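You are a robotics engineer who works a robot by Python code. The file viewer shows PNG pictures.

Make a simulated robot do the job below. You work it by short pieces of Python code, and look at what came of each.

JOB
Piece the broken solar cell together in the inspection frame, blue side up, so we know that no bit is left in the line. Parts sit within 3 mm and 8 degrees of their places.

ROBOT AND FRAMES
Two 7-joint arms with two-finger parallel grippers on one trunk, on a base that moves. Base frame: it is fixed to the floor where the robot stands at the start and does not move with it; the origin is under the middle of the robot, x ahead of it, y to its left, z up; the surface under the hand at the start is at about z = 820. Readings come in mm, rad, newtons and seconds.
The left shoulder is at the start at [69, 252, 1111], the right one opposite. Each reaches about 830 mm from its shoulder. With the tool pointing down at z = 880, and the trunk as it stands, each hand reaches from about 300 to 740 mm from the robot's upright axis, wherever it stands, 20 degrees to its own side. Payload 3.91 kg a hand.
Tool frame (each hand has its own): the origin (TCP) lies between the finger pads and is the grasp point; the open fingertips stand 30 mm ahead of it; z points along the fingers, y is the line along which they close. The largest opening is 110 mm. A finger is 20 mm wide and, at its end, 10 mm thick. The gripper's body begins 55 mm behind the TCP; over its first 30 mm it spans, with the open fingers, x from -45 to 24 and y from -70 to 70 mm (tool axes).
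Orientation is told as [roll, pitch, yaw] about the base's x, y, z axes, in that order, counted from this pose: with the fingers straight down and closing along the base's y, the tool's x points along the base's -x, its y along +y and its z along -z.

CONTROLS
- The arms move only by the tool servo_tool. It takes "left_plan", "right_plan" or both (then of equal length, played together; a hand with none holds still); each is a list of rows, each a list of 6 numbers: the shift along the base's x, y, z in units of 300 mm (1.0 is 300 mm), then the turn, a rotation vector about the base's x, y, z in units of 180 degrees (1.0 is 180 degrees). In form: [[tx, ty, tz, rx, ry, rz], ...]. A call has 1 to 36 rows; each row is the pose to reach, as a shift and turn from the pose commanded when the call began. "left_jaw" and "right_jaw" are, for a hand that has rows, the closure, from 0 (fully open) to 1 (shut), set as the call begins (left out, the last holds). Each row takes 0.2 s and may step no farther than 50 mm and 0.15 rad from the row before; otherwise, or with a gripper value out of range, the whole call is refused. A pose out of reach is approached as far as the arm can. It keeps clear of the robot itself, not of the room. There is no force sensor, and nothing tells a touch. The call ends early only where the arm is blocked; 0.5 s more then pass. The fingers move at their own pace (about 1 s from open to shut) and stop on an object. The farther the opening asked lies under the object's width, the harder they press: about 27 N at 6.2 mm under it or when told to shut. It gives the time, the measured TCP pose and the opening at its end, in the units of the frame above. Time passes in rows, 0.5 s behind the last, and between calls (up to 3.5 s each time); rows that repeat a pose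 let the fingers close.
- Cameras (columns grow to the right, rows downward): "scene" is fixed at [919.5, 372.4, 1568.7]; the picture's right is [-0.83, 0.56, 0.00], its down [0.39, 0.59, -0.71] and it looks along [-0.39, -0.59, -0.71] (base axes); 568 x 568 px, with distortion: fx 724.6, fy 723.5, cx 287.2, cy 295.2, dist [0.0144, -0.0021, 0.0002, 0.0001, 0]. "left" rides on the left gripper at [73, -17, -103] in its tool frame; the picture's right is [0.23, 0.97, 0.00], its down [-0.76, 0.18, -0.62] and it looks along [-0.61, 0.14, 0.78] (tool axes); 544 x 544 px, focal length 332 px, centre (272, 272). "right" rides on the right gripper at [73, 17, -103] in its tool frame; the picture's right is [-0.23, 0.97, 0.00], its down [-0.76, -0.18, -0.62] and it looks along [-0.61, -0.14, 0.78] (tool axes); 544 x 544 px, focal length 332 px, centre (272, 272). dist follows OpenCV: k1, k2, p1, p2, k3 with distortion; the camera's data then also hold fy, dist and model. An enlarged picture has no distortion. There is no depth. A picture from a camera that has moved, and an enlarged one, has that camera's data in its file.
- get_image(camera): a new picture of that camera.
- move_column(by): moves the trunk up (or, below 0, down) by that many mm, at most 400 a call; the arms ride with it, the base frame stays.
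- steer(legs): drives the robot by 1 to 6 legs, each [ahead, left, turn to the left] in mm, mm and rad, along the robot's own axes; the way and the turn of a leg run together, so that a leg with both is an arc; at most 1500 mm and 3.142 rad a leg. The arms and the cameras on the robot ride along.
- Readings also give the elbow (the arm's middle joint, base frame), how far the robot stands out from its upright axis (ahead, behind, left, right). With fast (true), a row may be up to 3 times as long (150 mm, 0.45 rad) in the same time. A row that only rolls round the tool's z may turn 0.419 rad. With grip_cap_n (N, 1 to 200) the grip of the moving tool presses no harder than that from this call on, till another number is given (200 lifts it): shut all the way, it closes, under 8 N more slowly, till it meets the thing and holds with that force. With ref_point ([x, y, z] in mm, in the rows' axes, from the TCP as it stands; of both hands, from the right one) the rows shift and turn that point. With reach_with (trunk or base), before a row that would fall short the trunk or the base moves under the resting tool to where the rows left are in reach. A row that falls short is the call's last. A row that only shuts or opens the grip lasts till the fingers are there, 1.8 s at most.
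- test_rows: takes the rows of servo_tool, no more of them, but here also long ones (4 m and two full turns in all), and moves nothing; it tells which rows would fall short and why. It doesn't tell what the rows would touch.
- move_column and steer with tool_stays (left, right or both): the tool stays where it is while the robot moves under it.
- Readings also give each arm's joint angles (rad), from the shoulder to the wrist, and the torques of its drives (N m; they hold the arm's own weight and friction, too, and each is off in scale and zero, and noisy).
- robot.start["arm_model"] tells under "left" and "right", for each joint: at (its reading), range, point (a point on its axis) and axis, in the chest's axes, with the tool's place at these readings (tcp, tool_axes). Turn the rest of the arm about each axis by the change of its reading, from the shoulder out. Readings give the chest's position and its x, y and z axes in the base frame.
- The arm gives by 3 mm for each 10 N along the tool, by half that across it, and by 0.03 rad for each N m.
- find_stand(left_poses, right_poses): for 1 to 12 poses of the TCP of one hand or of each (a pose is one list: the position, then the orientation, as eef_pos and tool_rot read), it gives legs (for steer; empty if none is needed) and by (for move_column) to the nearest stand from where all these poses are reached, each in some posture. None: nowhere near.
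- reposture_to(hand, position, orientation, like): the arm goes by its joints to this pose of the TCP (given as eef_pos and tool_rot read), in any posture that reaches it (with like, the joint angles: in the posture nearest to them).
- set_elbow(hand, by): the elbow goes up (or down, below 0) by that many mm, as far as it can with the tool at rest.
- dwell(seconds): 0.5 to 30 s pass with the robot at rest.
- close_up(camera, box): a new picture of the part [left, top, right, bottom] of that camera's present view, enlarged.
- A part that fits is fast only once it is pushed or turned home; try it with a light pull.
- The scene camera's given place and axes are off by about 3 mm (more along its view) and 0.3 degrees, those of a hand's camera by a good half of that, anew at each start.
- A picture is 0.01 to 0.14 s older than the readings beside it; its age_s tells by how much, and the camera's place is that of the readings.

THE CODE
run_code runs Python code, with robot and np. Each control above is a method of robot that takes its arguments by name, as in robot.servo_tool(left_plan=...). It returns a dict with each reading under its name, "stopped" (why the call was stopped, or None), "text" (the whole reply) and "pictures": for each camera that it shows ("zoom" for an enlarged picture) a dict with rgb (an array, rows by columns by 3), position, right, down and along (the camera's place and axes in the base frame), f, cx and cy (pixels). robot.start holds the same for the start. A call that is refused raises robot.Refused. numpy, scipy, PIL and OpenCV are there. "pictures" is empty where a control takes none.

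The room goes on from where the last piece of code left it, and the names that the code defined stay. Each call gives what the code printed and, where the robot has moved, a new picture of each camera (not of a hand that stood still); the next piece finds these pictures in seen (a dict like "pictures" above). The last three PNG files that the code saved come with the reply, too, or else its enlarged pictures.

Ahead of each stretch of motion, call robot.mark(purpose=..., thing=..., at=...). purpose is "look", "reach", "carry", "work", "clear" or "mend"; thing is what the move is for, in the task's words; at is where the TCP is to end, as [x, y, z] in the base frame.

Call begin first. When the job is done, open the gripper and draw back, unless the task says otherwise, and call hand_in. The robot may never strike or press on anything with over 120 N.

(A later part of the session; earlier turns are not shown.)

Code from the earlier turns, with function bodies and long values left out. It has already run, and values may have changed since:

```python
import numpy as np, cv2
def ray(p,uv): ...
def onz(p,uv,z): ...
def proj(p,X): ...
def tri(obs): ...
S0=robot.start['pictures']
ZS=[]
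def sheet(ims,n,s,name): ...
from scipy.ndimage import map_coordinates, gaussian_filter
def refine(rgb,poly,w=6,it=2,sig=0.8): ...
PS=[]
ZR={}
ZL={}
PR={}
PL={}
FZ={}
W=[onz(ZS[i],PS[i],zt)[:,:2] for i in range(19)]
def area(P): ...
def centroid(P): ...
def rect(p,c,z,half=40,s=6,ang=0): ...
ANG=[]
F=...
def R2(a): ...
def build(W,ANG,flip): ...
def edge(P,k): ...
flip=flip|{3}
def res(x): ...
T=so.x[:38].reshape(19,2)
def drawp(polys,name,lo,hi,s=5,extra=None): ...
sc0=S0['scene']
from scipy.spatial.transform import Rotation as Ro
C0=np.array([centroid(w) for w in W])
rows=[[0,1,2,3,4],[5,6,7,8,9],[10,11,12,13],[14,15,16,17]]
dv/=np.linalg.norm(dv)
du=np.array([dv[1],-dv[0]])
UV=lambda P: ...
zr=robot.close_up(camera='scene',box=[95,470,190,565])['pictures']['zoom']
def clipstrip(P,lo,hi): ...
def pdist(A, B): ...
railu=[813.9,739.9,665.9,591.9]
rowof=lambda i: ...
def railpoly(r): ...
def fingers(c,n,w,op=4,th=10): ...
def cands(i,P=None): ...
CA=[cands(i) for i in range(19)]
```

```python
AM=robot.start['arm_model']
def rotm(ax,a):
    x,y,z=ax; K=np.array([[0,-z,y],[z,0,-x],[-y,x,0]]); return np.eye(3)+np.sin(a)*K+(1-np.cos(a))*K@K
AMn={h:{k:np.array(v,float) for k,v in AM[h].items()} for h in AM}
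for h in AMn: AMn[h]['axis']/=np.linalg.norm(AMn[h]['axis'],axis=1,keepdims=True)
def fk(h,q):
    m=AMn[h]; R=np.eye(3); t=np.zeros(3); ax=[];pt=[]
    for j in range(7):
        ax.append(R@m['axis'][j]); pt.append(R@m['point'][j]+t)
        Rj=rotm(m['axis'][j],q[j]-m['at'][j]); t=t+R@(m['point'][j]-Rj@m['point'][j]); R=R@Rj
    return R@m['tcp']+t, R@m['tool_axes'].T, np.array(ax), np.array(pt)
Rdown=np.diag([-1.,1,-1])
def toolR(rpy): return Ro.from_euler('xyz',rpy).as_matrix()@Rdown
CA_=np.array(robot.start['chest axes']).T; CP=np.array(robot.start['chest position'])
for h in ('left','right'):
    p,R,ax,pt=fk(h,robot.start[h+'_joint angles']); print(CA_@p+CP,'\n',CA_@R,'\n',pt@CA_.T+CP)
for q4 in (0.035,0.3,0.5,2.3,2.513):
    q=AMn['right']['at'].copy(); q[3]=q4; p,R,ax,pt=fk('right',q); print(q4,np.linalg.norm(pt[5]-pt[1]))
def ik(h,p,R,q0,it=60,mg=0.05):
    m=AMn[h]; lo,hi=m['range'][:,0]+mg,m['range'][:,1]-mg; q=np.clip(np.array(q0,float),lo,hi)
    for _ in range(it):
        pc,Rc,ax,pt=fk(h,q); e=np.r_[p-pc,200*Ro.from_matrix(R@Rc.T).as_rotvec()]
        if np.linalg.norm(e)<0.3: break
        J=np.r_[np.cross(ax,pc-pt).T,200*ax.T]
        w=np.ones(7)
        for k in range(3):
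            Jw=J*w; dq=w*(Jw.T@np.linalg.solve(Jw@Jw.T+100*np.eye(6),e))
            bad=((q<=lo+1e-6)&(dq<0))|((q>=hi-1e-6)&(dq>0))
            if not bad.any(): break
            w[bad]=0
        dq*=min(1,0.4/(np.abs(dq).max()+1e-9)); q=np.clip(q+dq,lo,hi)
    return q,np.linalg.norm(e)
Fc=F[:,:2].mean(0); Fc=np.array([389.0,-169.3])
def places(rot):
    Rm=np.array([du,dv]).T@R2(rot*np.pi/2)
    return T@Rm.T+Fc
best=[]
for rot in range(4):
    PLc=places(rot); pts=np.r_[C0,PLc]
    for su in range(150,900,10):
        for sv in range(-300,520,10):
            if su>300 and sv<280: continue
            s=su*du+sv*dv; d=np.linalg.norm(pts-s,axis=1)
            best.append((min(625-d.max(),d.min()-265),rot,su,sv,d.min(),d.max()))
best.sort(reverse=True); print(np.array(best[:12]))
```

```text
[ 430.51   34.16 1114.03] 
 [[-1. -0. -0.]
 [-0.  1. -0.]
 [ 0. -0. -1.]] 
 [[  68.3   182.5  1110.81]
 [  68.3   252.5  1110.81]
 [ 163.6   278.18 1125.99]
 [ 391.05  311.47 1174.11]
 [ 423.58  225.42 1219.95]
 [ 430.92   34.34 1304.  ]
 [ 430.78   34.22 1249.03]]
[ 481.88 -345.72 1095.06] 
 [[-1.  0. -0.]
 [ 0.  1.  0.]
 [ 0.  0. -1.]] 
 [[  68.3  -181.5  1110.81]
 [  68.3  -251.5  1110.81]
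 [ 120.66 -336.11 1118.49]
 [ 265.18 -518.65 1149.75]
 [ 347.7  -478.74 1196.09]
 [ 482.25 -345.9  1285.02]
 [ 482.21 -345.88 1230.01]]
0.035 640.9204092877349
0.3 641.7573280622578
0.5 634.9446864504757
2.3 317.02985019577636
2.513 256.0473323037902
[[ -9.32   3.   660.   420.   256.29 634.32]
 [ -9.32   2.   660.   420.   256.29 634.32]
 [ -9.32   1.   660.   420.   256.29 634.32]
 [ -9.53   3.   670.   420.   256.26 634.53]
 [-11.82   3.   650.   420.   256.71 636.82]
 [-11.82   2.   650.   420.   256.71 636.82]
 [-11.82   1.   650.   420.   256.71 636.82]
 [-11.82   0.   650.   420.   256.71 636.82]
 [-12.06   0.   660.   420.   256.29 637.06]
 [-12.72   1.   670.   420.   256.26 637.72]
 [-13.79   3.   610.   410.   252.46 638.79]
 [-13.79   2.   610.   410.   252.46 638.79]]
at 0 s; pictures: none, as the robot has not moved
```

```python
def pick_c(i,k,mw=1.0):
    cs=[c for c in CA[i] if c['k']==k]
    return cs
for i,ks in {0:[1,3],3:[0,1,3],4:[2],5:[2],7:[0,1,3],8:[1,2,3],11:[0,1,3],16:[2,3],18:[1,2]}.items():
    for k in ks:
        cs=[c for c in CA[i] if c['k']==k and c['rail']>0.8 and c['marg']>-0.3]
        print(i,k,' | '.join('s%.0f v%d m%.1f r%.1f o%.0f'%(c['s'],c['isv'],c['marg'],c['rail'],c['ov']) for c in cs[::max(3,len(cs)//8)]))
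def stand_from_shoulder(su,sv,hd):
    h=np.radians(hd)+np.arctan2(du[1],du[0]); s=su*du+sv*dv
    return np.r_[s-R2(h)@[68.3,-251.5],h]
def tolocal(st,xy): return (np.atleast_2d(xy)-st[:2])@R2(st[2])
cur=np.array(robot.start['right_eef_pos'])
for su,sv,hd in ((400,255,-35),(400,255,-55)):
    st=stand_from_shoulder(su,sv,hd); print('stand',st,UV(st[None,:2]))
    for nm,xy in [('0',C0[0]),('4',C0[4]),('13',C0[13]),('9',C0[9]),('f1',354*du+0*dv),('f2',484*du+0*dv),('f3',354*du-130*dv)]:
        l=tolocal(st,xy)[0]
        rows_=[[*((np.array([500,-300,920])-cur)/300),0,0,-0.6],[*((np.r_[l,900]-cur)/300),0,0,-0.8],[*((np.r_[l,860]-cur)/300),0,0,-0.8]]
        print(nm,l,robot.test_rows(right_plan=rows_)['text'][:230])
```

```text
0 1 s-8 v1 m4.2 r1.1 o20 | s-7 v1 m2.7 r2.0 o20 | s-6 v1 m1.2 r3.0 o20 | s-4 v0 m0.0 r3.9 o20 | s-2 v0 m0.0 r3.7 o20 | s-1 v0 m-0.0 r2.8 o20 | s0 v0 m0.0 r1.8 o20 | s2 v0 m0.0 r0.9 o20
0 3 s-8 v0 m0.0 r1.1 o14 | s-6 v0 m-0.0 r2.0 o15 | s-4 v0 m0.0 r3.0 o17 | s-3 v0 m0.0 r3.9 o18 | s-2 v0 m0.0 r4.9 o20 | s0 v0 m0.0 r5.8 o20 | s2 v0 m0.0 r6.7 o20 | s3 v0 m0.0 r5.9 o20 | s4 v0 m0.0 r5.2 o20 | s6 v0 m0.0 r4.4 o20 | s8 v0 m-0.2 r3.6 o20
3 0 s2 v0 m0.0 r1.0 o20 | s3 v0 m0.0 r2.1 o20 | s4 v0 m0.0 r0.9 o20
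3 1 s-11 v0 m0.0 r1.1 o19 | s-10 v0 m0.0 r2.1 o20 | s-8 v0 m0.0 r3.1 o20 | s-6 v0 m0.0 r4.1 o20 | s-5 v0 m0.0 r5.1 o20 | s-4 v0 m0.0 r4.5 o20 | s-2 v0 m0.0 r3.7 o20 | s-0 v0 m0.0 r2.9 o20 | s1 v0 m0.0 r2.1 o20 | s2 v0 m0.0 r1.3 o20
3 3 s0 v0 m0.0 r0.9 o20 | s2 v0 m0.0 r1.7 o20 | s3 v0 m0.0 r1.7 o20
4 2 s-2 v1 m4.5 r1.0 o20 | s-0 v1 m3.0 r1.6 o20 | s1 v1 m1.5 r2.3 o20 | s2 v0 m0.0 r2.9 o20 | s4 v0 m-0.0 r3.5 o19 | s6 v0 m0.0 r3.3 o18 | s7 v0 m0.0 r2.1 o16 | s8 v0 m0.0 r1.0 o15
5 2 s-8 v1 m6.3 r0.9 o20 | s-6 v1 m4.3 r1.5 o20 | s-4 v1 m2.3 r2.1 o20 | s-2 v1 m0.3 r2.7 o20 | s0 v0 m0.0 r3.3 o20 | s2 v0 m0.0 r3.9 o20 | s4 v0 m0.0 r4.5 o20 | s6 v0 m0.0 r4.2 o19 | s8 v0 m0.0 r2.6 o17 | s10 v0 m0.0 r1.0 o15
7 0 s-7 v1 m2.2 r0.8 o20 | s-6 v1 m3.7 r1.7 o20 | s-4 v1 m4.1 r2.6 o19 | s-2 v1 m4.1 r3.5 o17 | s-1 v1 m4.1 r4.4 o16 | s0 v1 m4.1 r5.3 o14 | s2 v1 m4.1 r6.3 o13 | s4 v1 m4.1 r7.2 o11 | s5 v1 m4.1 r7.7 o10 | s6 v1 m4.1 r6.8 o8
7 1 s0 v0 m0.0 r0.9 o20 | s2 v0 m0.0 r1.1 o20
7 3 s-4 v0 m0.0 r0.8 o20 | s-2 v0 m0.0 r1.5 o20 | s-0 v0 m0.0 r1.2 o20
8 1 s-14 v0 m0.0 r1.1 o18 | s-12 v0 m0.0 r2.5 o20 | s-9 v0 m0.0 r3.9 o20 | s-6 v0 m0.0 r5.4 o20 | s-4 v0 m-0.0 r6.5 o20 | s-2 v0 m0.0 r5.4 o20 | s1 v1 m0.3 r4.3 o20 | s4 v1 m2.8 r3.3 o20 | s6 v1 m5.3 r2.2 o20 | s8 v1 m7.8 r1.1 o20
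8 2 s-2 v1 m5.3 r1.1 o20 | s0 v1 m3.8 r2.0 o20 | s2 v1 m2.3 r3.0 o20 | s3 v1 m0.8 r3.9 o20 | s4 v0 m0.0 r4.9 o20 | s6 v0 m0.0 r3.5 o19 | s8 v0 m0.0 r2.0 o18
8 3 s-4 v0 m-0.1 r1.8 o20 | s-2 v0 m0.0 r2.5 o20 | s-1 v0 m0.0 r3.2 o20 | s0 v0 m0.0 r3.8 o20 | s2 v0 m0.0 r3.5 o20 | s4 v0 m0.0 r2.7 o20 | s5 v0 m0.0 r1.8 o20 | s6 v0 m0.0 r1.0 o20
11 0 s-9 v1 m1.0 r1.0 o20 | s-6 v0 m0.0 r2.3 o20 | s-4 v0 m0.0 r3.6 o20 | s-2 v0 m0.0 r4.9 o20 | s1 v0 m0.0 r6.2 o20 | s4 v0 m0.0 r6.8 o20 | s6 v0 m0.0 r4.8 o20 | s8 v0 m0.0 r2.9 o20 | s11 v0 m0.0 r0.9 o20
11 1 s0 v0 m0.0 r1.0 o20
11 3 s-4 v0 m0.0 r1.0 o20 | s-2 v0 m0.0 r2.2 o20 | s-1 v0 m0.0 r2.7 o20 | s0 v0 m0.0 r1.6 o20
16 2 s-4 v0 m0.0 r2.8 o20 | s-2 v0 m0.0 r3.6 o19 | s-0 v0 m0.0 r4.0 o17 | s1 v0 m-0.0 r2.9 o16 | s2 v0 m-0.0 r1.8 o14
16 3 s-9 v0 m0.0 r0.8 o16 | s-8 v0 m0.0 r2.3 o17 | s-6 v0 m0.0 r3.8 o19 | s-4 v0 m0.0 r4.8 o20 | s-3 v0 m0.0 r4.1 o20 | s-2 v0 m0.0 r3.3 o20 | s0 v0 m0.0 r2.6 o20 | s2 v1 m1.2 r1.9 o20 | s3 v1 m2.7 r1.2 o20
18 1 s-2 v1 m9.6 r1.0 o20 | s0 v1 m8.9 r2.1 o20 | s2 v1 m7.4 r1.5 o20
18 2 s-4 v1 m3.0 r0.9 o20 | s-1 v1 m0.5 r1.9 o20 | s2 v0 m0.0 r2.9 o20 | s4 v0 m0.0 r3.9 o20 | s6 v0 m0.0 r4.9 o18 | s9 v0 m0.0 r5.9 o16 | s12 v0 m0.0 r4.5 o13 | s14 v0 m0.0 r2.6 o11
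stand [596.18 364.97  -0.86] [[488.31 500.19]]
0 [ 665.78 -382.88] every row is in reach
4 [459.59 -88.73] every row is in reach
13 [ 338.31 -173.81] every row is in reach
9 [ 398.96 -131.24] every row is in reach
f1 [ 176.88 -486.77] every row is in reach
f2 [ 283.37 -412.2 ] every row is in reach
f3 [ 251.45 -593.26] every row is in reach
stand [661.26 302.08  -1.21] [[566.84 455.2 ]]
0 [ 674.68 -170.61] every row is in reach
4 [380.32  35.28] right hand would fall short: row 2, 3 (row 2: the arm would meet the other arm; short by 117.0 mm and 0.209 rad; another posture of the arm reaches the last pose; with reach_with the robot looks for a place from which the rows are
13 [295.45 -86.15] every row is in reach
9 [337.89 -25.4 ] every row is in reach
f1 [ 250.8  -435.44] every row is in reach
f2 [ 325.36 -328.95] every row is in reach
f3 [ 357.29 -510.01] every row is in reach
at 0 s; pictures: scene
```

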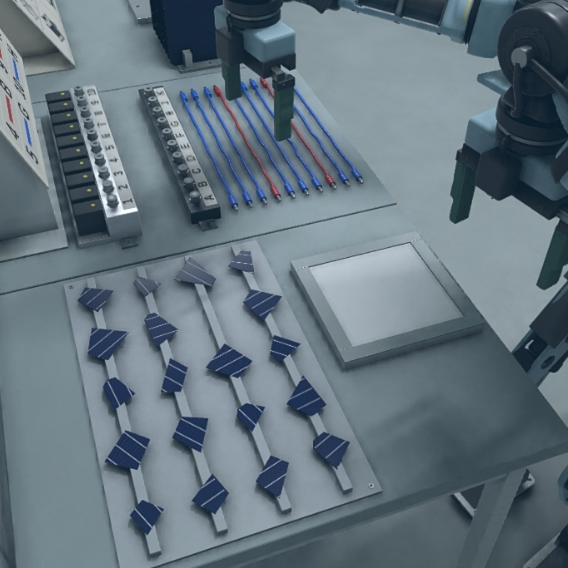

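```python
GR={0:[(1,-7),(3,-4)],1:[(3,11)],2:[(2,-8)],3:[(1,-7.5)],4:[(2,-0.5)],5:[(2,-5)],6:[(2,-9)],7:[(0,-3)],8:[(1,5)],9:[(0,-4)],10:[(0,-6.5)],11:[(3,-1.5)],12:[(2,0)],13:[(2,0)],14:[(1,1.5)],15:[(2,-5.5)],16:[(2,-0.5)],17:[(0,-1.5)],18:[(1,0.5)]}
def getc(i,k,s): return min([c for c in CA[i] if c['k']==k],key=lambda c:abs(c['s']-s))
ra=np.arctan2(du[1],du[0])
sh1=np.array([68.3,-251.5]); sh2=420*du+275*dv
def psi0(sh,xy):
    d=xy-sh; r=np.linalg.norm(d); return np.degrees(np.arctan2(d[1],d[0]))+np.interp(r,[260,420,560,630],[60,48,27,10])-173
wrap=lambda a:(a+180)%360-180
import itertools
def options(i,rot,sh):
    o=[]
    for k,s in GR[i][:1]:
        c=getc(i,k,s); base=np.degrees(np.arctan2(c['n'][1],c['n'][0]))-90
        D=wrap(np.degrees(ra)+90*rot-np.degrees(ANG[i])-(180 if i in flip else 0))
        for m in range(-4,3):
            p=base+180*m
            for d in (D,D-360*np.sign(D)):
                if abs(p-psi0(sh,C0[i]))<145 and abs(p+d-psi0(sh,places(rot)[i]))<145: o.append((i,p,p+d))
    return o
def solve(ids,rot,sh,start):
    ops=[options(i,rot,sh) for i in ids]
    dp={0:{(None,start):(0,[])}}
    for mask in range(1<<len(ids)):
        if mask not in dp: continue
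        for (li,ps),(c,path) in dp[mask].items():
            for j in range(len(ids)):
                if mask>>j&1: continue
                for o in ops[j]:
                    cc=c+max(abs(o[1]-ps),50)+0.05*abs(o[1]-ps)+max(abs(o[2]-o[1]),50); d=dp.setdefault(mask|1<<j,{}); key=(j,o[2])
                    if key not in d or d[key][0]>cc: d[key]=(cc,path+[o])
    return min(dp[(1<<len(ids))-1].values(),key=lambda x:x[0])
g1=[14,15,16,17,18,10,11]; g2=[0,1,2,3,4,5,6,7,8,9,12,13]
for rot in range(4):
    P_=places(rot)
    a=solve(g1,rot,sh1,0); b=solve(g2,rot,sh2,a[1][-1][2]-55)
    print(rot,round(a[0]),round(b[0]),'d1',np.round(np.linalg.norm(P_[g1]-sh1,axis=1)),'d2',np.round(np.linalg.norm(P_[g2]-sh2,axis=1)))
    print([(i,round(p),round(q)) for i,p,q in a[1]]); print([(i,round(p),round(q)) for i,p,q in b[1]])
curL=np.array(robot.start['left_eef_pos'])
print(robot.test_rows(left_plan=[[*((np.array(p)-curL)/300),0,0,0] for p in ([400,250,1060],[330,350,900],[210,340,680])])['text'])
```

```text
Traceback (most recent call last):
  File "code14", line 35, in <module>
    a=solve(g1,rot,sh1,0); b=solve(g2,rot,sh2,a[1][-1][2]-55)
  File "code14", line 31, in solve
    return min(dp[(1<<len(ids))-1].values(),key=lambda x:x[0])
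               ~~^^^^^^^^^^^^^^^^^
KeyError: 127
at 0 s; pictures: none, as the robot has not moved
```

```python
def options(i,rot,sh):
    o=[]
    for k,s in GR[i][:1]:
        c=getc(i,k,s); base=np.degrees(np.arctan2(c['n'][1],c['n'][0]))-90
        D=wrap(np.degrees(ra)+90*rot-np.degrees(ANG[i])-(180 if i in flip else 0))
        al=[]
        for m in range(-4,3):
            p=base+180*m
            for d in (D,D-360*np.sign(D)):
                al.append((max(abs(p-psi0(sh,C0[i])),abs(p+d-psi0(sh,places(rot)[i]))),(i,p,p+d)))
        al.sort(); o+=[x[1] for x in al if x[0]<145] or [al[0][1]]
        if al[0][0]>=145: print('  tight',rot,i,al[0][0])
    return o
for rot in range(4):
    P_=places(rot)
    a=solve(g1,rot,sh1,0); b=solve(g2,rot,sh2,a[1][-1][2]-55)
    print(rot,round(a[0]),round(b[0]),'d1',np.round(np.linalg.norm(P_[g1]-sh1,axis=1)),'d2',np.round(np.linalg.norm(P_[g2]-sh2,axis=1)))
    print([(i,round(p),round(q)) for i,p,q in a[1]]); print([(i,round(p),round(q)) for i,p,q in b[1]])
curL=np.array(robot.start['left_eef_pos'])
print(robot.test_rows(left_plan=[[*((np.array(p)-curL)/300),0,0,0] for p in ([400,250,1060],[330,350,900],[210,340,680])])['text'])
```

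```text
tight 0 14 152.862494780877
  tight 0 3 146.78477884537068
0 1204 1725 d1 [385. 388. 366. 259. 313. 359. 346.] d2 [332. 357. 280. 313. 276. 414. 401. 407. 410. 309. 418. 388.]
[(16, -70, -206), (14, -295, -85), (15, -84, -104), (17, -92, -104), (10, -82, -207), (11, -152, -168), (18, -148, 8)]
[(5, -86, -194), (13, -251, -269), (6, -279, -284), (1, -300, -334), (3, -316, -259), (9, -264, -104), (8, -130, -260), (2, -274, -194), (4, -259, -194), (7, -247, -194), (12, -262, -374), (0, -323, -180)]
  tight 1 18 156.7187671107657
1 874 1918 d1 [298. 366. 272. 331. 247. 320. 362.] d2 [409. 369. 294. 374. 387. 348. 279. 388. 312. 280. 415. 355.]
[(16, -70, -116), (14, -115, -175), (18, -148, -262), (15, -264, -194), (11, -152, -78), (10, -82, -117), (17, -92, -14)]
[(12, -82, -104), (8, -130, -170), (3, -136, -349), (1, -300, -244), (13, -251, -179), (0, -143, -270), (4, -259, -104), (9, -84, -194), (7, -247, -104), (5, -86, -104), (2, -94, -284), (6, -279, -194)]
  tight 2 17 146.21605832029684
2 1313 1906 d1 [282. 277. 308. 403. 371. 304. 319.] d2 [368. 332. 418. 377. 415. 273. 301. 284. 282. 391. 282. 299.]
[(16, -70, -26), (14, -115, -85), (18, -148, -172), (10, -262, -207), (17, -272, -104), (15, -264, -104), (11, -152, 12)]
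[(7, -67, -194), (12, -262, -194), (13, -251, -89), (4, -79, -194), (3, -136, -259), (9, -264, -284), (1, -300, -154), (6, -99, -284), (2, -274, -374), (0, -323, -360), (8, -310, -260), (5, -266, -194)]
  tight 3 11 153.98778170866228
3 1184 1762 d1 [373. 305. 393. 346. 418. 345. 300.] d2 [279. 319. 408. 316. 315. 353. 416. 311. 388. 412. 286. 338.]
[(15, -84, -194), (11, -152, -258), (10, -262, -117), (18, -148, -82), (17, -92, -194), (16, -250, -116), (14, -115, 5)]
[(4, -79, -104), (2, -94, -104), (6, -99, -194), (7, -247, -284), (12, -262, -104), (1, -120, -244), (13, -251, -359), (8, -310, -170), (3, -136, -169), (0, -143, -90), (5, -86, -284), (9, -264, -194)]
every row is in reach
at 0 s; pictures: scene
```

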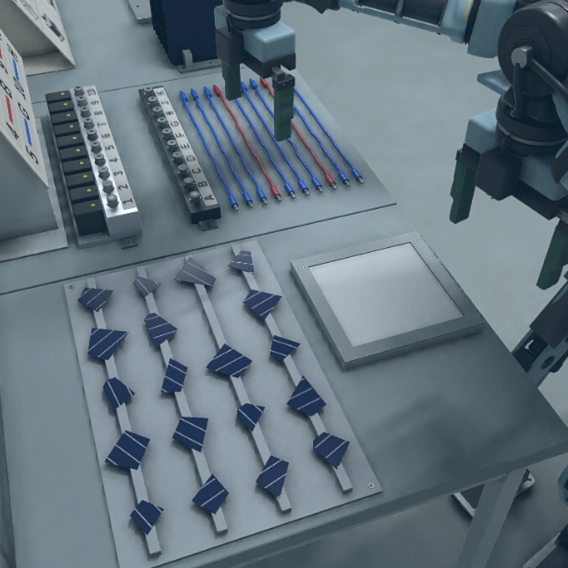

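```python
ROT=3
cmd={'p':np.array(robot.start['right_eef_pos'],float),'yaw':np.degrees(robot.start['right_tool_rot'][2]),'tilt':np.zeros(2)}
LOG=[]
def ease(t,a=0.25):
    t=np.clip(t,0,1); v=1/(1-a)
    return np.where(t<a,v*t*t/(2*a),np.where(t>1-a,1-v*(1-t)**2/(2*a),v*(t-a/2)))
def bez(P,n=400):
    P=np.array(P,float); t=np.linspace(0,1,n)[:,None]; Q=[p[None] for p in P]
    while len(Q)>1: Q=[(1-t)*a+t*b for a,b in zip(Q[:-1],Q[1:])]
    return Q[0]
def along(Cv,s):
    d=np.r_[0,np.cumsum(np.linalg.norm(np.diff(Cv,axis=0),axis=1))]; d/=max(d[-1],1e-9)
    return np.c_[[np.interp(s,d,Cv[:,k]) for k in range(3)]].T
def cmdR(yaw,tilt): return Ro.from_rotvec([tilt[0],tilt[1],0])*Ro.from_euler('z',yaw,degrees=True)
def mkrows(ps,ys,tilt=None):
    tilt=cmd['tilt'] if tilt is None else tilt; R0=cmdR(cmd['yaw'],cmd['tilt']).inv(); n=len(ps)
    return [[*map(float,(p-cmd['p'])/300),*map(float,(cmdR(y,cmd['tilt']+(tilt-cmd['tilt'])*min(1,(k+1)/max(1,n-1)))*R0).as_rotvec()/np.pi)] for k,(p,y) in enumerate(zip(ps,ys))]
def run(ps,ys,jaw=None,tilt=None,**kw):
    rows_=mkrows(ps,ys,tilt)
    if jaw is not None: kw['right_jaw']=float(jaw)
    r=robot.servo_tool(right_plan=rows_,**kw)
    cmd['p']=np.array(ps[-1],float); cmd['yaw']=float(ys[-1])
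    if tilt is not None: cmd['tilt']=np.array(tilt)
    global last; last=r
    LOG.append({k:v for k,v in r.items() if k!='pictures'}|{'cmd':dict(cmd)})
    print('t %.1f'%r['time'],'stop',r['stopped'],'cmd',cmd['p'],'%.2f'%cmd['yaw'],'pos',np.array(r['right_eef_pos']),'rot',np.degrees(r['right_tool_rot']),'gap',r['right_finger_gap'],'q',np.array(r['right_joint angles']),'chest',r['chest position'])
    return r
def plan(ctrl,yaw,nmin=2,step=42,y0=0.0,y1=1.0):
    Cv=bez([cmd['p']]+list(ctrl))
    for N in range(nmin,37):
        t=np.arange(N+1)/N; ps=along(Cv,ease(t,0.3)); ys=cmd['yaw']+(yaw-cmd['yaw'])*ease((t-y0)/(y1-y0),0.15)
        if np.linalg.norm(np.diff(ps,axis=0),axis=1).max()<=step and np.abs(np.diff(ys)).max()<=8.4: return ps[1:],ys[1:]
    raise Exception('too long')
jawof=lambda g:1-g/110
c=getc(15,2,-5.5); psi=np.degrees(np.arctan2(c['n'][1],c['n'][0]))-90; psi=psi+180*round((-84-psi)/180)
tgt=np.r_[c['c'],892]
ps,ys=plan([tgt+[0,0,110],tgt],psi,nmin=20)
CvL=bez([curL,[420,300,1100],[340,390,900],[210,340,680]]); pl=along(CvL,ease(np.arange(1,len(ps)+1)/len(ps),0.2))
lrows=[[*map(float,(p-curL)/300),0,0,0] for p in pl]
print(len(ps),np.linalg.norm(np.diff(pl,axis=0),axis=1).max())
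tt=robot.test_rows(left_plan=lrows,right_plan=mkrows(ps,ys)); print(tt['text'])
if 'every row' in tt['text']:
    robot.mark(purpose='reach',thing='solar cell shard',at=[float(x) for x in np.r_[c['c'],860]])
    r=run(ps,ys,jaw=jawof(c['w']+10),left_plan=lrows)
    print(r['text'])
```

```text
20 41.803008519073074
every row is in reach
t 4.4 stop None cmd [ 542.05 -243.    892.  ] -83.59 pos [ 541.7 -243.2  891.6] rot [ -0.34  -0.11 -83.54] gap 60.3 q [ 2.05  0.77 -1.62  1.66 -1.59  1.51 -0.79] chest [50.7, 0.5, 1120.8]
time: 4.4
left_eef_pos: [209.4, 339.8, 679.3]
left_tool_rot: [0.0, 0.0, 0.002]
left_finger_gap: 110.3
left_joint angles: [1.508, 1.395, -2.08, 2.382, 0.6, -1.011, 1.321]
left_joint torques: [4.71, 6.81, 3.13, 4.65, 0.15, 0.06, 0.03]
left_elbow: [131.2, 574.5, 1054.3]
right_eef_pos: [541.7, -243.2, 891.6]
right_tool_rot: [-0.006, -0.002, -1.458]
right_finger_gap: 60.3
right_joint angles: [2.047, 0.773, -1.616, 1.663, -1.595, 1.511, -0.792]
right_joint torques: [16.73, 0.47, 9.1, 0.13, -0.12, -0.15, -0.1]
right_elbow: [328.9, -463.4, 1102.2]
left joints allow a turn about the tool's z of: [4.363, -1.745]
right joints allow a turn about the tool's z of: [3.665, -2.094]
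trunk travel left (down, up): [-375.0, 139.0]
robot x, y, heading: [-2.4, -0.3, 0.004]
stands out: [602.0, 299.0, 645.0, 532.0]
chest position: [50.7, 0.5, 1120.8]
chest axes: [[0.8751, 0.0, -0.484], [0.0, 1.0, 0.0], [0.484, 0.0, 0.8751]]
at 4 s; pictures: scene, right, left
```

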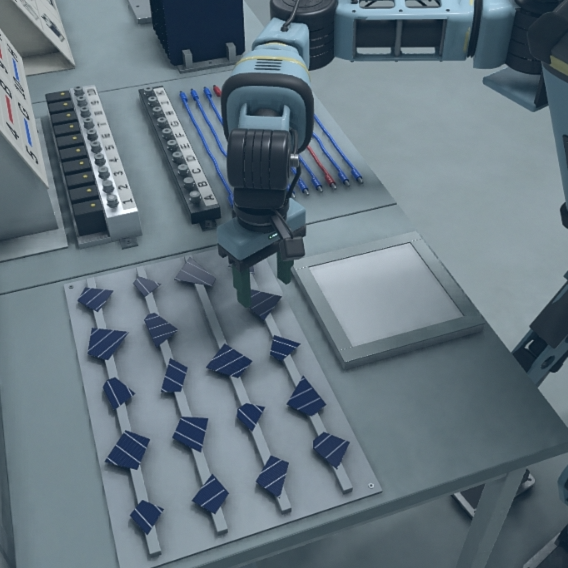

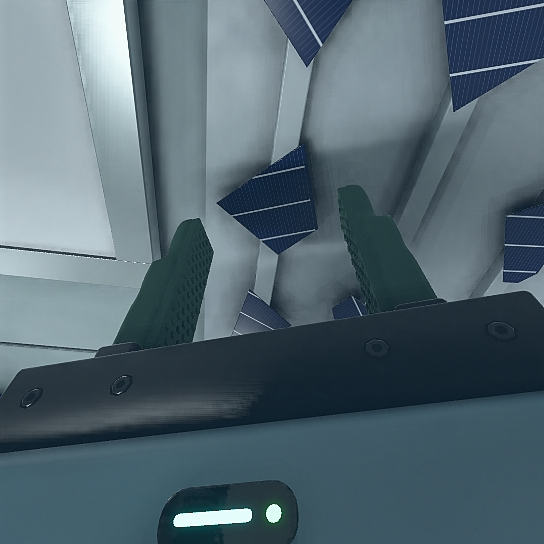

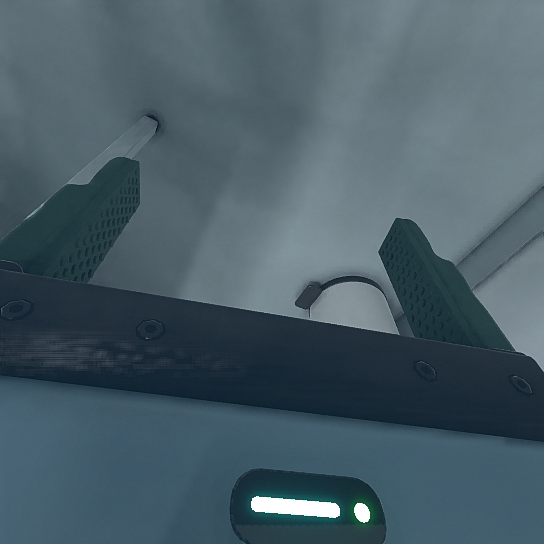

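```python
def cu(cam,c,w):
    n=568 if cam=='scene' else 544
    w=int(min(w,n)); l=int(min(max(round(c[0]-w/2),0),n-w)); t=int(min(max(round(c[1]-w/2),0),n-w))
    return robot.close_up(camera=cam,box=[l,t,l+w,t+w])['pictures']['zoom']
a=cu('right',(268,200),125); b=cu('right',(195,240),90); c_=cu('right',(355,205),90)
for p in (seen['right'],a): print({k:v for k,v in p.items() if k!='rgb'})
print(repr(seen['right']['right']),last['right_tool_rot'])
```

```text
{'position': array([ 553.4, -168.8,  994.3]), 'right': array([ 0.99, -0.12, -0.  ]), 'down': array([-0.09, -0.78,  0.62]), 'along': array([-0.07, -0.62, -0.78]), 'f': 332.2, 'cx': 272.0, 'cy': 272.0, 'age_s': 0.026}
{'position': array([ 553.4, -168.8,  994.3]), 'right': array([ 0.99, -0.12, -0.  ]), 'down': array([-0.09, -0.78,  0.62]), 'along': array([-0.07, -0.62, -0.78]), 'f': 1445.5, 'cx': 287.2, 'cy': 583.2, 'age_s': 0.026}
array([ 0.99, -0.12, -0.  ]) [-0.006, -0.002, -1.458]
at 4 s; pictures: 088_zoom.png, 089_zoom.png, 090_zoom.png
```

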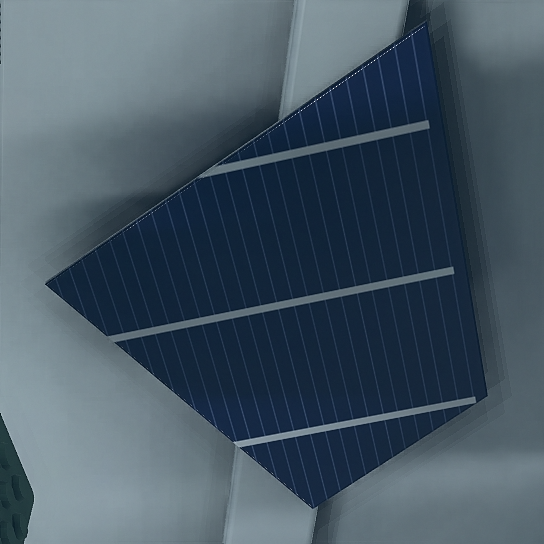

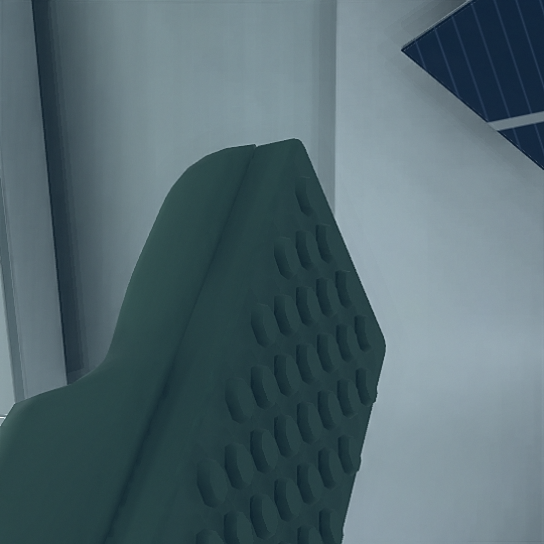

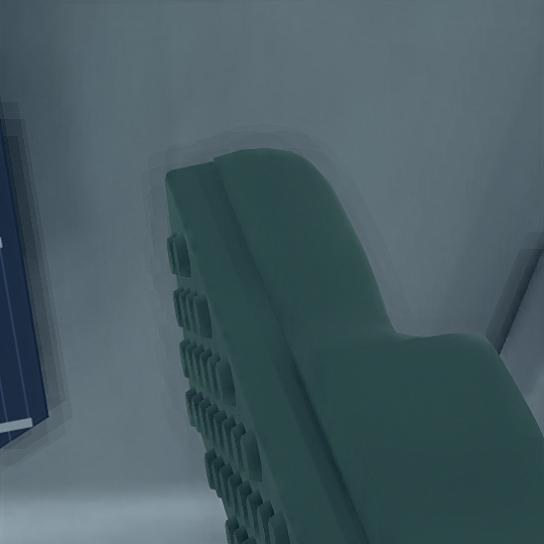

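```python
from scipy.sparse import lil_matrix
def camR(p):
    M=np.c_[p['right'],p['down'],p['along']]; U,_,Vt=np.linalg.svd(M); return U@Vt
def toolpose(r,h='right'): return np.array(r[h+'_eef_pos'],float),toolR(r[h+'_tool_rot'])
np.set_printoptions(precision=4)
for r_,p in ((robot.start,S0['right']),(last,seen['right'])):
    tp,tR=toolpose(r_); print(tR.T@(p['position']-tp),(tR.T@camR(p)).T.ravel())
np.set_printoptions(precision=2)
def nrm(t,uv): # pixel index -> normalized ray
    uv=np.atleast_2d(uv); return np.c_[(uv[:,0]+.5-t['cx'])/t['f'],(uv[:,1]+.5-t['cy'])/t['f'],np.ones(len(uv))]
def pix(t,pose,X):
    Y=(np.atleast_2d(X)-pose[0])@pose[1]; return np.c_[Y[:,0]/Y[:,2]*t['f']+t['cx']-.5,Y[:,1]/Y[:,2]*t['f']+t['cy']-.5]
def corr(pose,d): return pose[0]+pose[1]@d[:3], pose[1]@Ro.from_rotvec(d[3:]/1000).as_matrix()
SH={}
def addshot(name,cam,p,r=None): SH[name]=dict(cam=cam,pose=(np.array(p['position'],float),camR(p)),r=r,d=np.zeros(6))
addshot('s0','scene',S0['scene']); addshot('r0','right',S0['right'],robot.start); addshot('l0','left',S0['left'],robot.start); addshot('r1','right',seen['right'],last)
HE={'scene':np.zeros(6),'right':np.zeros(6),'left':np.zeros(6)}
def spose(n): return corr(SH[n]['pose'],HE[SH[n]['cam']]+SH[n]['d'])
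def chan(t,sig=0.7):
    if 'g' not in t: t['g']=gaussian_filter(t['rgb'][...,:2].astype(float).mean(2),sig)
    return t['g']
def findline(t,a,b,nr,w,sign=1,ok=None,m0=0.08,thr=3.0,minfrac=0.35,tol=0.5):
    # a,b pixel ends; nr side hint; edge with intensity rising along nr if sign=1 (0: either)
    g=chan(t); n_=g.shape[0]; tv=b-a; l=np.linalg.norm(tv)
    if l<8: return None
    tv=tv/l; n=np.array([tv[1],-tv[0]]); n=n if n@nr>0 else -n
    ss=np.linspace(m0*l,(1-m0)*l,int(min(max(10,l*0.6),1500))); c=a+ss[:,None]*tv
    keep=(c.min(1)>w+2)&(c.max(1)<n_-w-3)
    if ok is not None: keep&=ok(c)
    ss=ss[keep]
    if len(ss)<8: return None
    ds=np.arange(-w,w+.01,0.25); pts=a+ss[:,None,None]*tv+ds[None,:,None]*n
    v=map_coordinates(g,[pts[...,1],pts[...,0]],order=1); gr=(v[:,4:]-v[:,:-4]); dd=ds[2:-2]
    gr=np.abs(gr) if sign==0 else gr*sign
    k=np.argmax(gr,1); r=np.arange(len(k)); good=(gr[r,k]>thr)&(k>1)&(k<len(dd)-2)
    k=np.clip(k,2,len(dd)-3); y0,y1,y2=gr[r,k-2],gr[r,k],gr[r,k+2]
    d=dd[k]+0.5*np.clip(0.5*(y0-y2)/np.minimum(y0-2*y1+y2,-1e-9),-1,1)
    N=len(ss); s2,d2=ss[good],d[good]
    if len(s2)<8: return None
    rs=np.random.RandomState(0); j=rs.randint(0,len(s2),(120,2)); dsj=s2[j[:,1]]-s2[j[:,0]]; okj=np.abs(dsj)>0.15*(s2.max()-s2.min())
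    if not okj.any(): return None
    j=j[okj]; sl=(d2[j[:,1]]-d2[j[:,0]])/dsj[okj]; inl=np.abs(d2[j[:,0],None]+sl[:,None]*(s2-s2[j[:,0],None])-d2)<tol
    best=inl[np.argmax(inl.sum(1))]
    for _ in range(2):
        co=np.polyfit(s2[best],d2[best],1); best=np.abs(np.polyval(co,s2)-d2)<tol*1.2
        if best.sum()<6: return None
    if best.sum()<minfrac*N: return None
    m,sd=s2[best].mean(),s2[best].std(); e=np.array([m-sd,m+sd])
    return a+e[:,None]*tv+np.polyval(co,e)[:,None]*n, best.sum()/N, sd
def sil(P,k,z,th,cp):
    a,b,t,n=edge(P,k); zz=z-th if (cp[:2]-a)@n>0 else z
    return np.r_[a,zz],np.r_[b,zz]
OB=[] # (shot,kind,id,k,rays(2x3),sigma)
def meas_px(shot,t,i,Ppx,w=3,sig=0.06,skip=()):
    o=[]
    for k in range(len(Ppx)):
        if k in skip: continue
        a,b=Ppx[k],Ppx[(k+1)%len(Ppx)]; f=findline(t,a,b,edge(Ppx,k)[3],w)
        if f: o.append((shot,'rack',i,k,nrm(t,f[0]),sig/f[1]))
    return o
for i in range(19): OB+=meas_px('s0',ZS[i],i,PS[i],w=4,sig=0.06)
for i in PR: OB+=meas_px('r0',ZR[i],i,PR[i],sig=0.06)
for i in PL: OB+=meas_px('l0',ZL[i],i,PL[i],sig=0.06)
T1={15:a,16:cu('right',(305,50),125),11:cu('right',(484,60),125),6:cu('right',(500,245),100),14:cu('right',(262,310),90)}
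for i in (15,16,11):
    Pp=pix(T1[i],spose('r1'),np.c_[W[i],np.full(len(W[i]),832)]); o=meas_px('r1',T1[i],i,Pp,w=40,sig=0.04); print(i,Pp.round(),[(x[3],round(x[5],3)) for x in o]); OB+=o
FT=[cu('right',(120,250),100),cu('right',(100,60),120)]
sheet([t['rgb'] for t in list(T1.values())[1:]+FT],3,544,'sheet.png')
print(len(OB))
```

```text
[  71.5177   17.6285 -103.7   ] [-0.2282  0.9736  0.0005 -0.7625 -0.1784 -0.622  -0.6055 -0.1423  0.7831]
[  72.4047   19.3825 -102.9632] [-0.227   0.9739 -0.0034 -0.7619 -0.1798 -0.6222 -0.6066 -0.1386  0.7828]
15 [[326. 469.]
 [ 58. 241.]
 [441. -32.]
 [502. 352.]] [(1, np.float64(0.051)), (3, np.float64(0.053))]
16 [[ 298.  242.]
 [  15. -213.]
 [ 498. -506.]
 [ 575. -174.]] [(3, np.float64(0.054))]
11 [[ 165.  436.]
 [ 107. -175.]
 [ 573. -492.]
 [ 707.  101.]] [(0, np.float64(0.047)), (3, np.float64(0.078))]
142
at 4 s; pictures: sheet.png
```

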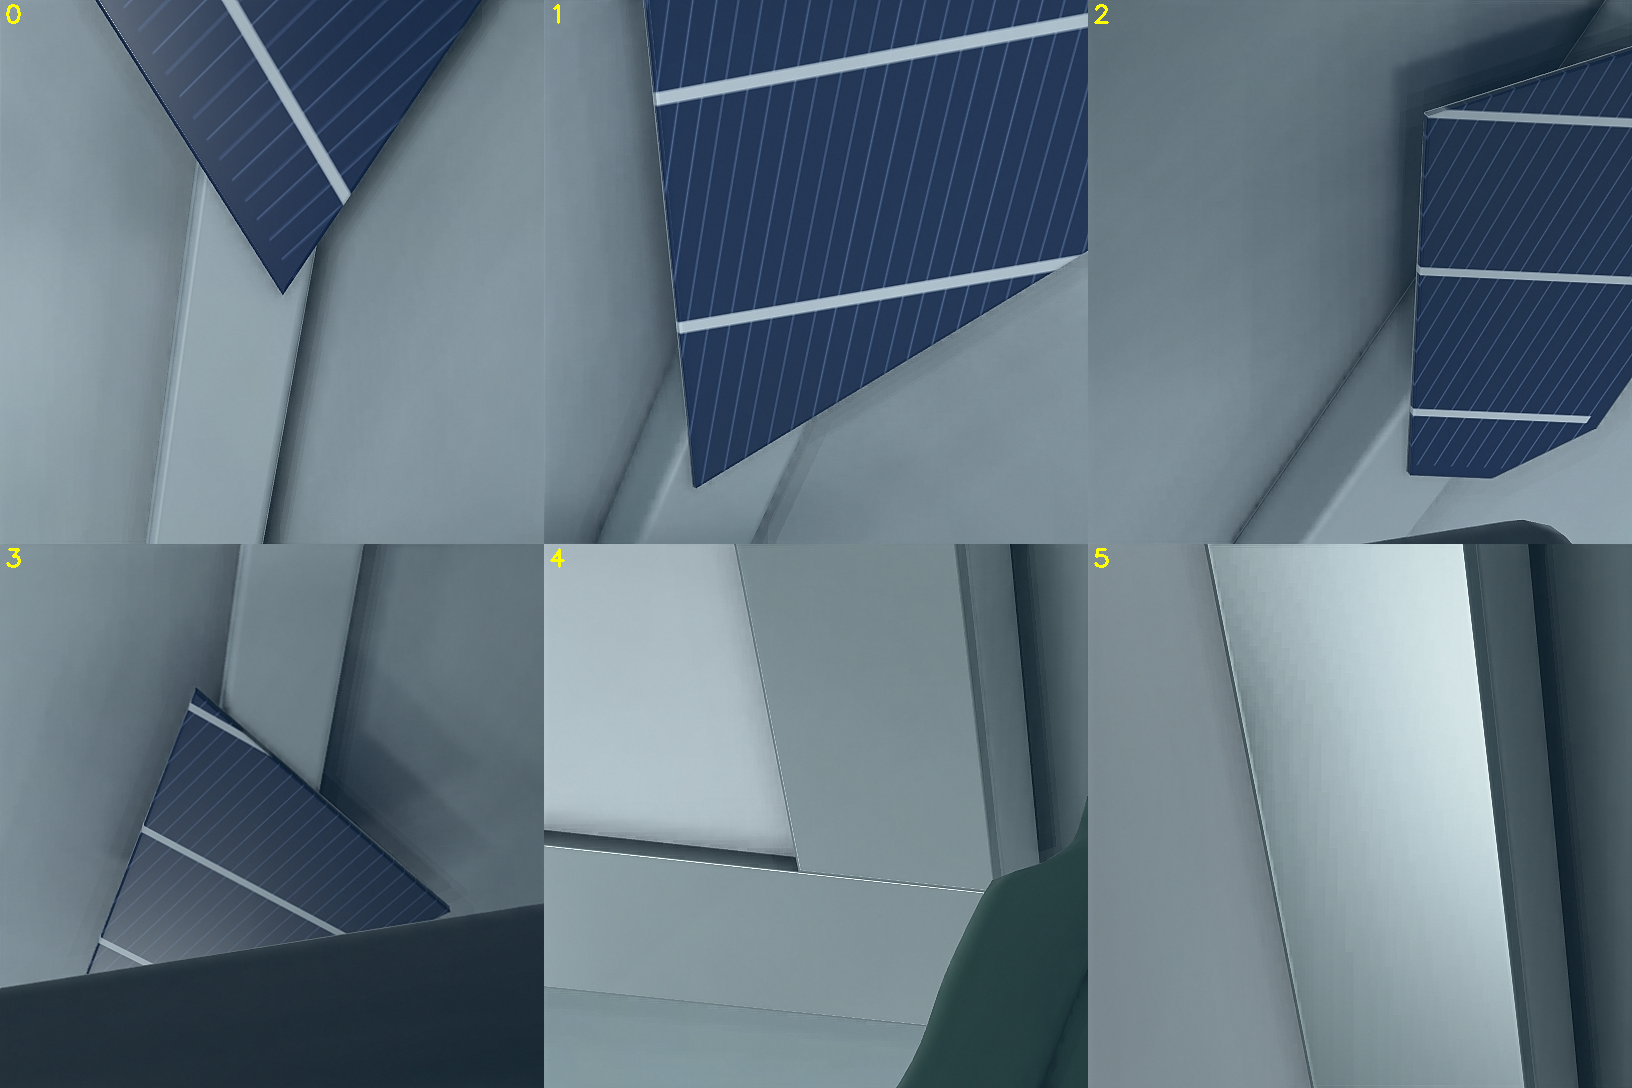

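```python
np.set_printoptions(precision=4)
for (tp,tR),p in (((np.array(robot.start['right_eef_pos']),toolR([0,0,-0.001])),S0['right']),((cmd['p'],toolR([0,0,np.radians(cmd['yaw'])])),seen['right'])):
    print(tR.T@(p['position']-tp),(tR.T@camR(p)).T.ravel())
for r_ in (robot.start,last):
    p,R,ax,pt=fk('right',r_['right_joint angles']); A=np.array(r_['chest axes']).T
    print('fk',A@p+r_['chest position'],Ro.from_matrix(A@R@Rdown.T).as_euler('xyz'),r_['right_eef_pos'],r_['right_tool_rot'])
np.set_printoptions(precision=2)
OB=[o for o in OB if o[0]!='r1']
OB+=meas_px('r1',T1[15],15,np.array([(313,508),(45,284),(427,20),(487,396)],float),w=5,sig=0.04)
def addedge(shot,t,kind,i,k,a,b,nr,sign=1,w=5,sig=0.05):
    f=findline(t,np.array(a,float),np.array(b,float),np.array(nr,float),w,sign)
    if f: OB.append((shot,kind,i,k,nrm(t,f[0]),sig/f[1]))
    else: print('miss',shot,kind,i,k)
addedge('r1',T1[16],'rack',16,0,(283,294),(97,0),(-1,1)); addedge('r1',T1[16],'rack',16,3,(283,294),(481,0),(1,1))
addedge('r1',T1[11],'rack',11,0,(151,488),(102,0),(-1,0)); addedge('r1',T1[11],'rack',11,3,(151,488),(543,253),(1,1))
addedge('r1',T1[6],'rack',6,0,(320,474),(336,113),(-1,0)); addedge('r1',T1[6],'rack',6,4,(320,474),(404,478),(0,1)); addedge('r1',T1[6],'rack',6,3,(404,478),(508,428),(1,1))
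addedge('r1',T1[14],'rack',14,1,(195,144),(87,428),(-1,0))
# point observations: frame corners. ids: 0:a(+u,-v) 1:b(-u,-v) 2:c(-u,+v) 3:d(+u,+v)
PO=[]
def addpt(shot,t,kind,k,uv,sc=1.0,sig=0.15): PO.append((shot,kind,k,nrm(t,(np.array(uv,float)+.5)*sc-.5)[0],sig))
s1=568/560; s2=544/560
for k,(nm,pin,pout) in enumerate([('s_a',(327,266),(160,213)),('s_b',(271,286),(327,183)),('s_c',(230,243),(424,305)),('s_d',(311,202),(230,347))]):
    addpt('s0',FZ[nm],'in',k,pin,s1,0.25); addpt('s0',FZ[nm],'out',k,pout,s1,0.4)
addpt('s0',FZ['s_b'],'floor',1,(270,297),s1,0.25)
addpt('r0',FZ['r_a'],'in',0,(324,247),s2); addpt('r0',FZ['r_a'],'out',0,(144,429),s2,0.3)
addpt('r0',FZ['r_d'],'in',3,(467,274),s2); addpt('r0',FZ['r_d'],'out',3,(546,463),s2,0.3)
addpt('l0',FZ['l_d'],'in',3,(242,250),s2); addpt('l0',FZ['l_d'],'out',3,(345,437),s2,0.3)
addpt('r1',FT[0],'in',0,(255,327),1,0.1)
G=dict(zt=832.,th=0.8,fr=np.array([*Fc,ra,83.8,837.,835.,105.8]))
WB=[w.copy() for w in W]
SG=[(1,-1),(-1,-1),(-1,1),(1,1)]
def frpt(fr,kind,k):
    h=fr[6] if kind=='out' else fr[3]
    return np.r_[fr[:2]+R2(fr[2])@(np.array(SG[k])*h),fr[5] if kind=='floor' else fr[4]]
def bundle(sp=0.3,sr=1.5,verbose=True):
    names=list(SH); off={}; x0=[]
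    def add(k,v): off[k]=slice(len(x0),len(x0)+np.size(v)); x0.extend(np.ravel(v))
    for c in HE: add(('he',c),HE[c])
    for n in names: add(('d',n),SH[n]['d'])
    for i in range(19): add(('w',i),WB[i])
    add('zt',G['zt']); add('th',G['th']); add('fr',G['fr'])
    x0=np.array(x0); deps=[]
    def f(x,rec=False):
        r=[]; poses={n:corr(SH[n]['pose'],x[off[('he',SH[n]['cam'])]]+x[off[('d',n)]]) for n in names}
        zt_,th_=x[off['zt']][0],x[off['th']][0]; fr=x[off['fr']]
        for n,kind,i,k,rays,sig in OB:
            cp,R=poses[n]
            if kind=='rack':
                P=x[off[('w',i)]].reshape(-1,2); a,b=P[k],P[(k+1)%len(P)]; tv=b-a
                vis=(cp[0]-a[0])*(-tv[1])+(cp[1]-a[1])*tv[0]>0
                z=zt_-th_*vis; a=np.array([a[0],a[1],z]); b=np.array([b[0],b[1],z]); dp=[('w',i),'zt','th']
            else:
                a,b=frpt(fr,kind,k),frpt(fr,kind,(k+1)%4); dp=['fr']
            d=rays@R.T; X=cp+d*((a[2]-cp[2])/d[:,2])[:,None]; tv=(b-a)/np.linalg.norm(b-a)
            r.extend(((X[:,0]-a[0])*tv[1]-(X[:,1]-a[1])*tv[0])/sig)
            if rec: deps.extend([dp+[('he',SH[n]['cam']),('d',n)]]*2)
        for n,kind,k,ry,sig in PO:
            cp,R=poses[n]; a=frpt(fr,kind,k); d=R@ry; X=cp+d*(a[2]-cp[2])/d[2]; r.extend((X-a)[:2]/sig)
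            if rec: deps.extend([['fr',('he',SH[n]['cam']),('d',n)]]*2)
        for c in HE:
            r.extend(x[off[('he',c)]]/([3,3,5,5,5,5] if c=='scene' else [1.7,1.7,2.5,3,3,3]))
            if rec: deps.extend([[('he',c)]]*6)
        for n in names:
            r.extend(x[off[('d',n)]]/([.01]*6 if n=='s0' else [sp]*3+[sr]*3))
            if rec: deps.extend([[('d',n)]]*6)
        return np.array(r)
    r0=f(x0,True); Sp=lil_matrix((len(r0),len(x0)),dtype=int)
    for j,dp in enumerate(deps):
        for k in dp: Sp[j,off[k]]=1
    from scipy.optimize._numdiff import approx_derivative, group_columns
    Sp=Sp.tocsc(); grp=group_columns(Sp); x=x0.copy()
    for it in range(7):
        r=f(x); J=approx_derivative(f,x,method='2-point',abs_step=1e-5,f0=r,sparsity=(Sp,grp)).toarray()
        w=np.ones(len(r)); m=2*len(OB)+2*len(PO)
        if it>1: w[:m]=1/np.sqrt(1+(r[:m]/2)**2)
        H=(J*w[:,None]).T@(J*w[:,None])+1e-6*np.eye(len(x)); x=x-np.linalg.solve(H,(J*w[:,None]).T@(r*w))
    r=f(x); sd=np.sqrt(np.diag(np.linalg.inv(H)))
    for c in HE: HE[c]=x[off[('he',c)]]
    for n in names: SH[n]['d']=x[off[('d',n)]]
    for i in range(19): WB[i]=x[off[('w',i)]].reshape(-1,2)
    G['zt']=x[off['zt']][0]; G['th']=x[off['th']][0]; G['fr']=x[off['fr']]
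    if verbose:
        for c in HE: print(c,HE[c],sd[off[('he',c)]])
        for n in names[1:]: print(n,SH[n]['d'])
        print('zt %.2f +- %.2f th %.2f +- %.2f'%(G['zt'],sd[off['zt']][0],G['th'],sd[off['th']][0]),'fr',G['fr'],np.degrees(G['fr'][2]),sd[off['fr']])
        e=r[:2*len(OB)].reshape(-1,2); print('rms',np.sqrt((e**2).mean()),[(o[0],o[1],o[2],o[3],(ee*o[5]).round(2).tolist()) for o,ee in zip(OB,e) if np.abs(ee).max()>3])
        print((r[2*len(OB):m].reshape(-1,2)*np.array([p[4] for p in PO])[:,None]).T)
bundle()
print(UV(np.array([centroid(w) for w in WB])).T)
```

```text
[  71.5177   17.6285 -103.7   ] [-0.2282  0.9736  0.0005 -0.7625 -0.1784 -0.622  -0.6055 -0.1423  0.7831]
[  72.4633   19.5674 -102.3   ] [-0.2262  0.9741  0.0019 -0.7608 -0.1754 -0.6248 -0.6083 -0.1428  0.7808]
fk [ 481.8773 -345.7249 1095.0569] [ 0.0011  0.002  -0.0016] [482.0, -345.6, 1095.5] [0.0, 0.0, -0.001]
fk [ 542.4123 -242.9578  892.0589] [-0.0043 -0.0006 -1.4583] [541.7, -243.2, 891.6] [-0.006, -0.002, -1.458]
scene [ 2.34 -1.31 -2.91  2.82 -0.79  1.08] [1.38 1.15 1.97 0.32 1.25 1.23]
right [-0.78 -1.55 -0.85  1.28 -0.93 -2.29] [0.42 0.94 1.13 1.1  1.41 1.57]
left [ 1.33  2.33  3.67 -2.33 -0.47 -1.42] [0.9  1.06 1.26 1.61 1.76 1.76]
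r0 [-0.06 -0.16  0.08 -0.73  1.1   0.21]
l0 [ 0.04  0.07  0.05 -0.58 -0.12 -0.36]
r1 [ 0.03  0.11 -0.09  1.05 -1.34 -0.79]
zt 834.51 +- 1.50 th 0.56 +- 0.05 fr [ 387.09 -168.91   -0.25   84.49  838.07  835.62  105.38] -14.159238701760557 [0.54 0.55 0.   0.17 1.5  1.52 0.22]
rms 0.9412462654700451 [('s0', 'rack', 18, 1, [-1.45, -1.35])]
[[-0.05 -0.04  0.02 -0.02  0.1   0.27 -0.55  0.05 -0.12  0.14 -0.21 -0.    0.05 -0.1  -0.12  0.05]
 [-0.11 -0.21  0.1   0.14  0.05  0.02 -0.09 -0.13  0.13  0.05  0.03 -0.07  0.32  0.03  0.13 -0.06]]
[[ 812.4   812.38  812.24  814.51  812.17  738.04  738.    738.01  737.93  737.89  663.8   663.71  663.66  663.64  588.39  589.48  589.44  589.39  587.75]
 [-198.9  -108.57  -18.23   72.6   162.39 -198.88 -108.55  -18.28   72.09  162.37 -198.97  -18.36   72.06  162.35 -199.55 -108.58  -18.29   71.99  150.54]]
at 4 s; pictures: none, as the robot has not moved
```

```python
TS1=cu('scene',(264,288),70); TS1a=cu('scene',(244,296),30); TS1b=cu('scene',(285,274),30)
FA1,FB1=b,c_
```

```text
at 4 s; pictures: 097_zoom.png, 098_zoom.png, 099_zoom.png
```

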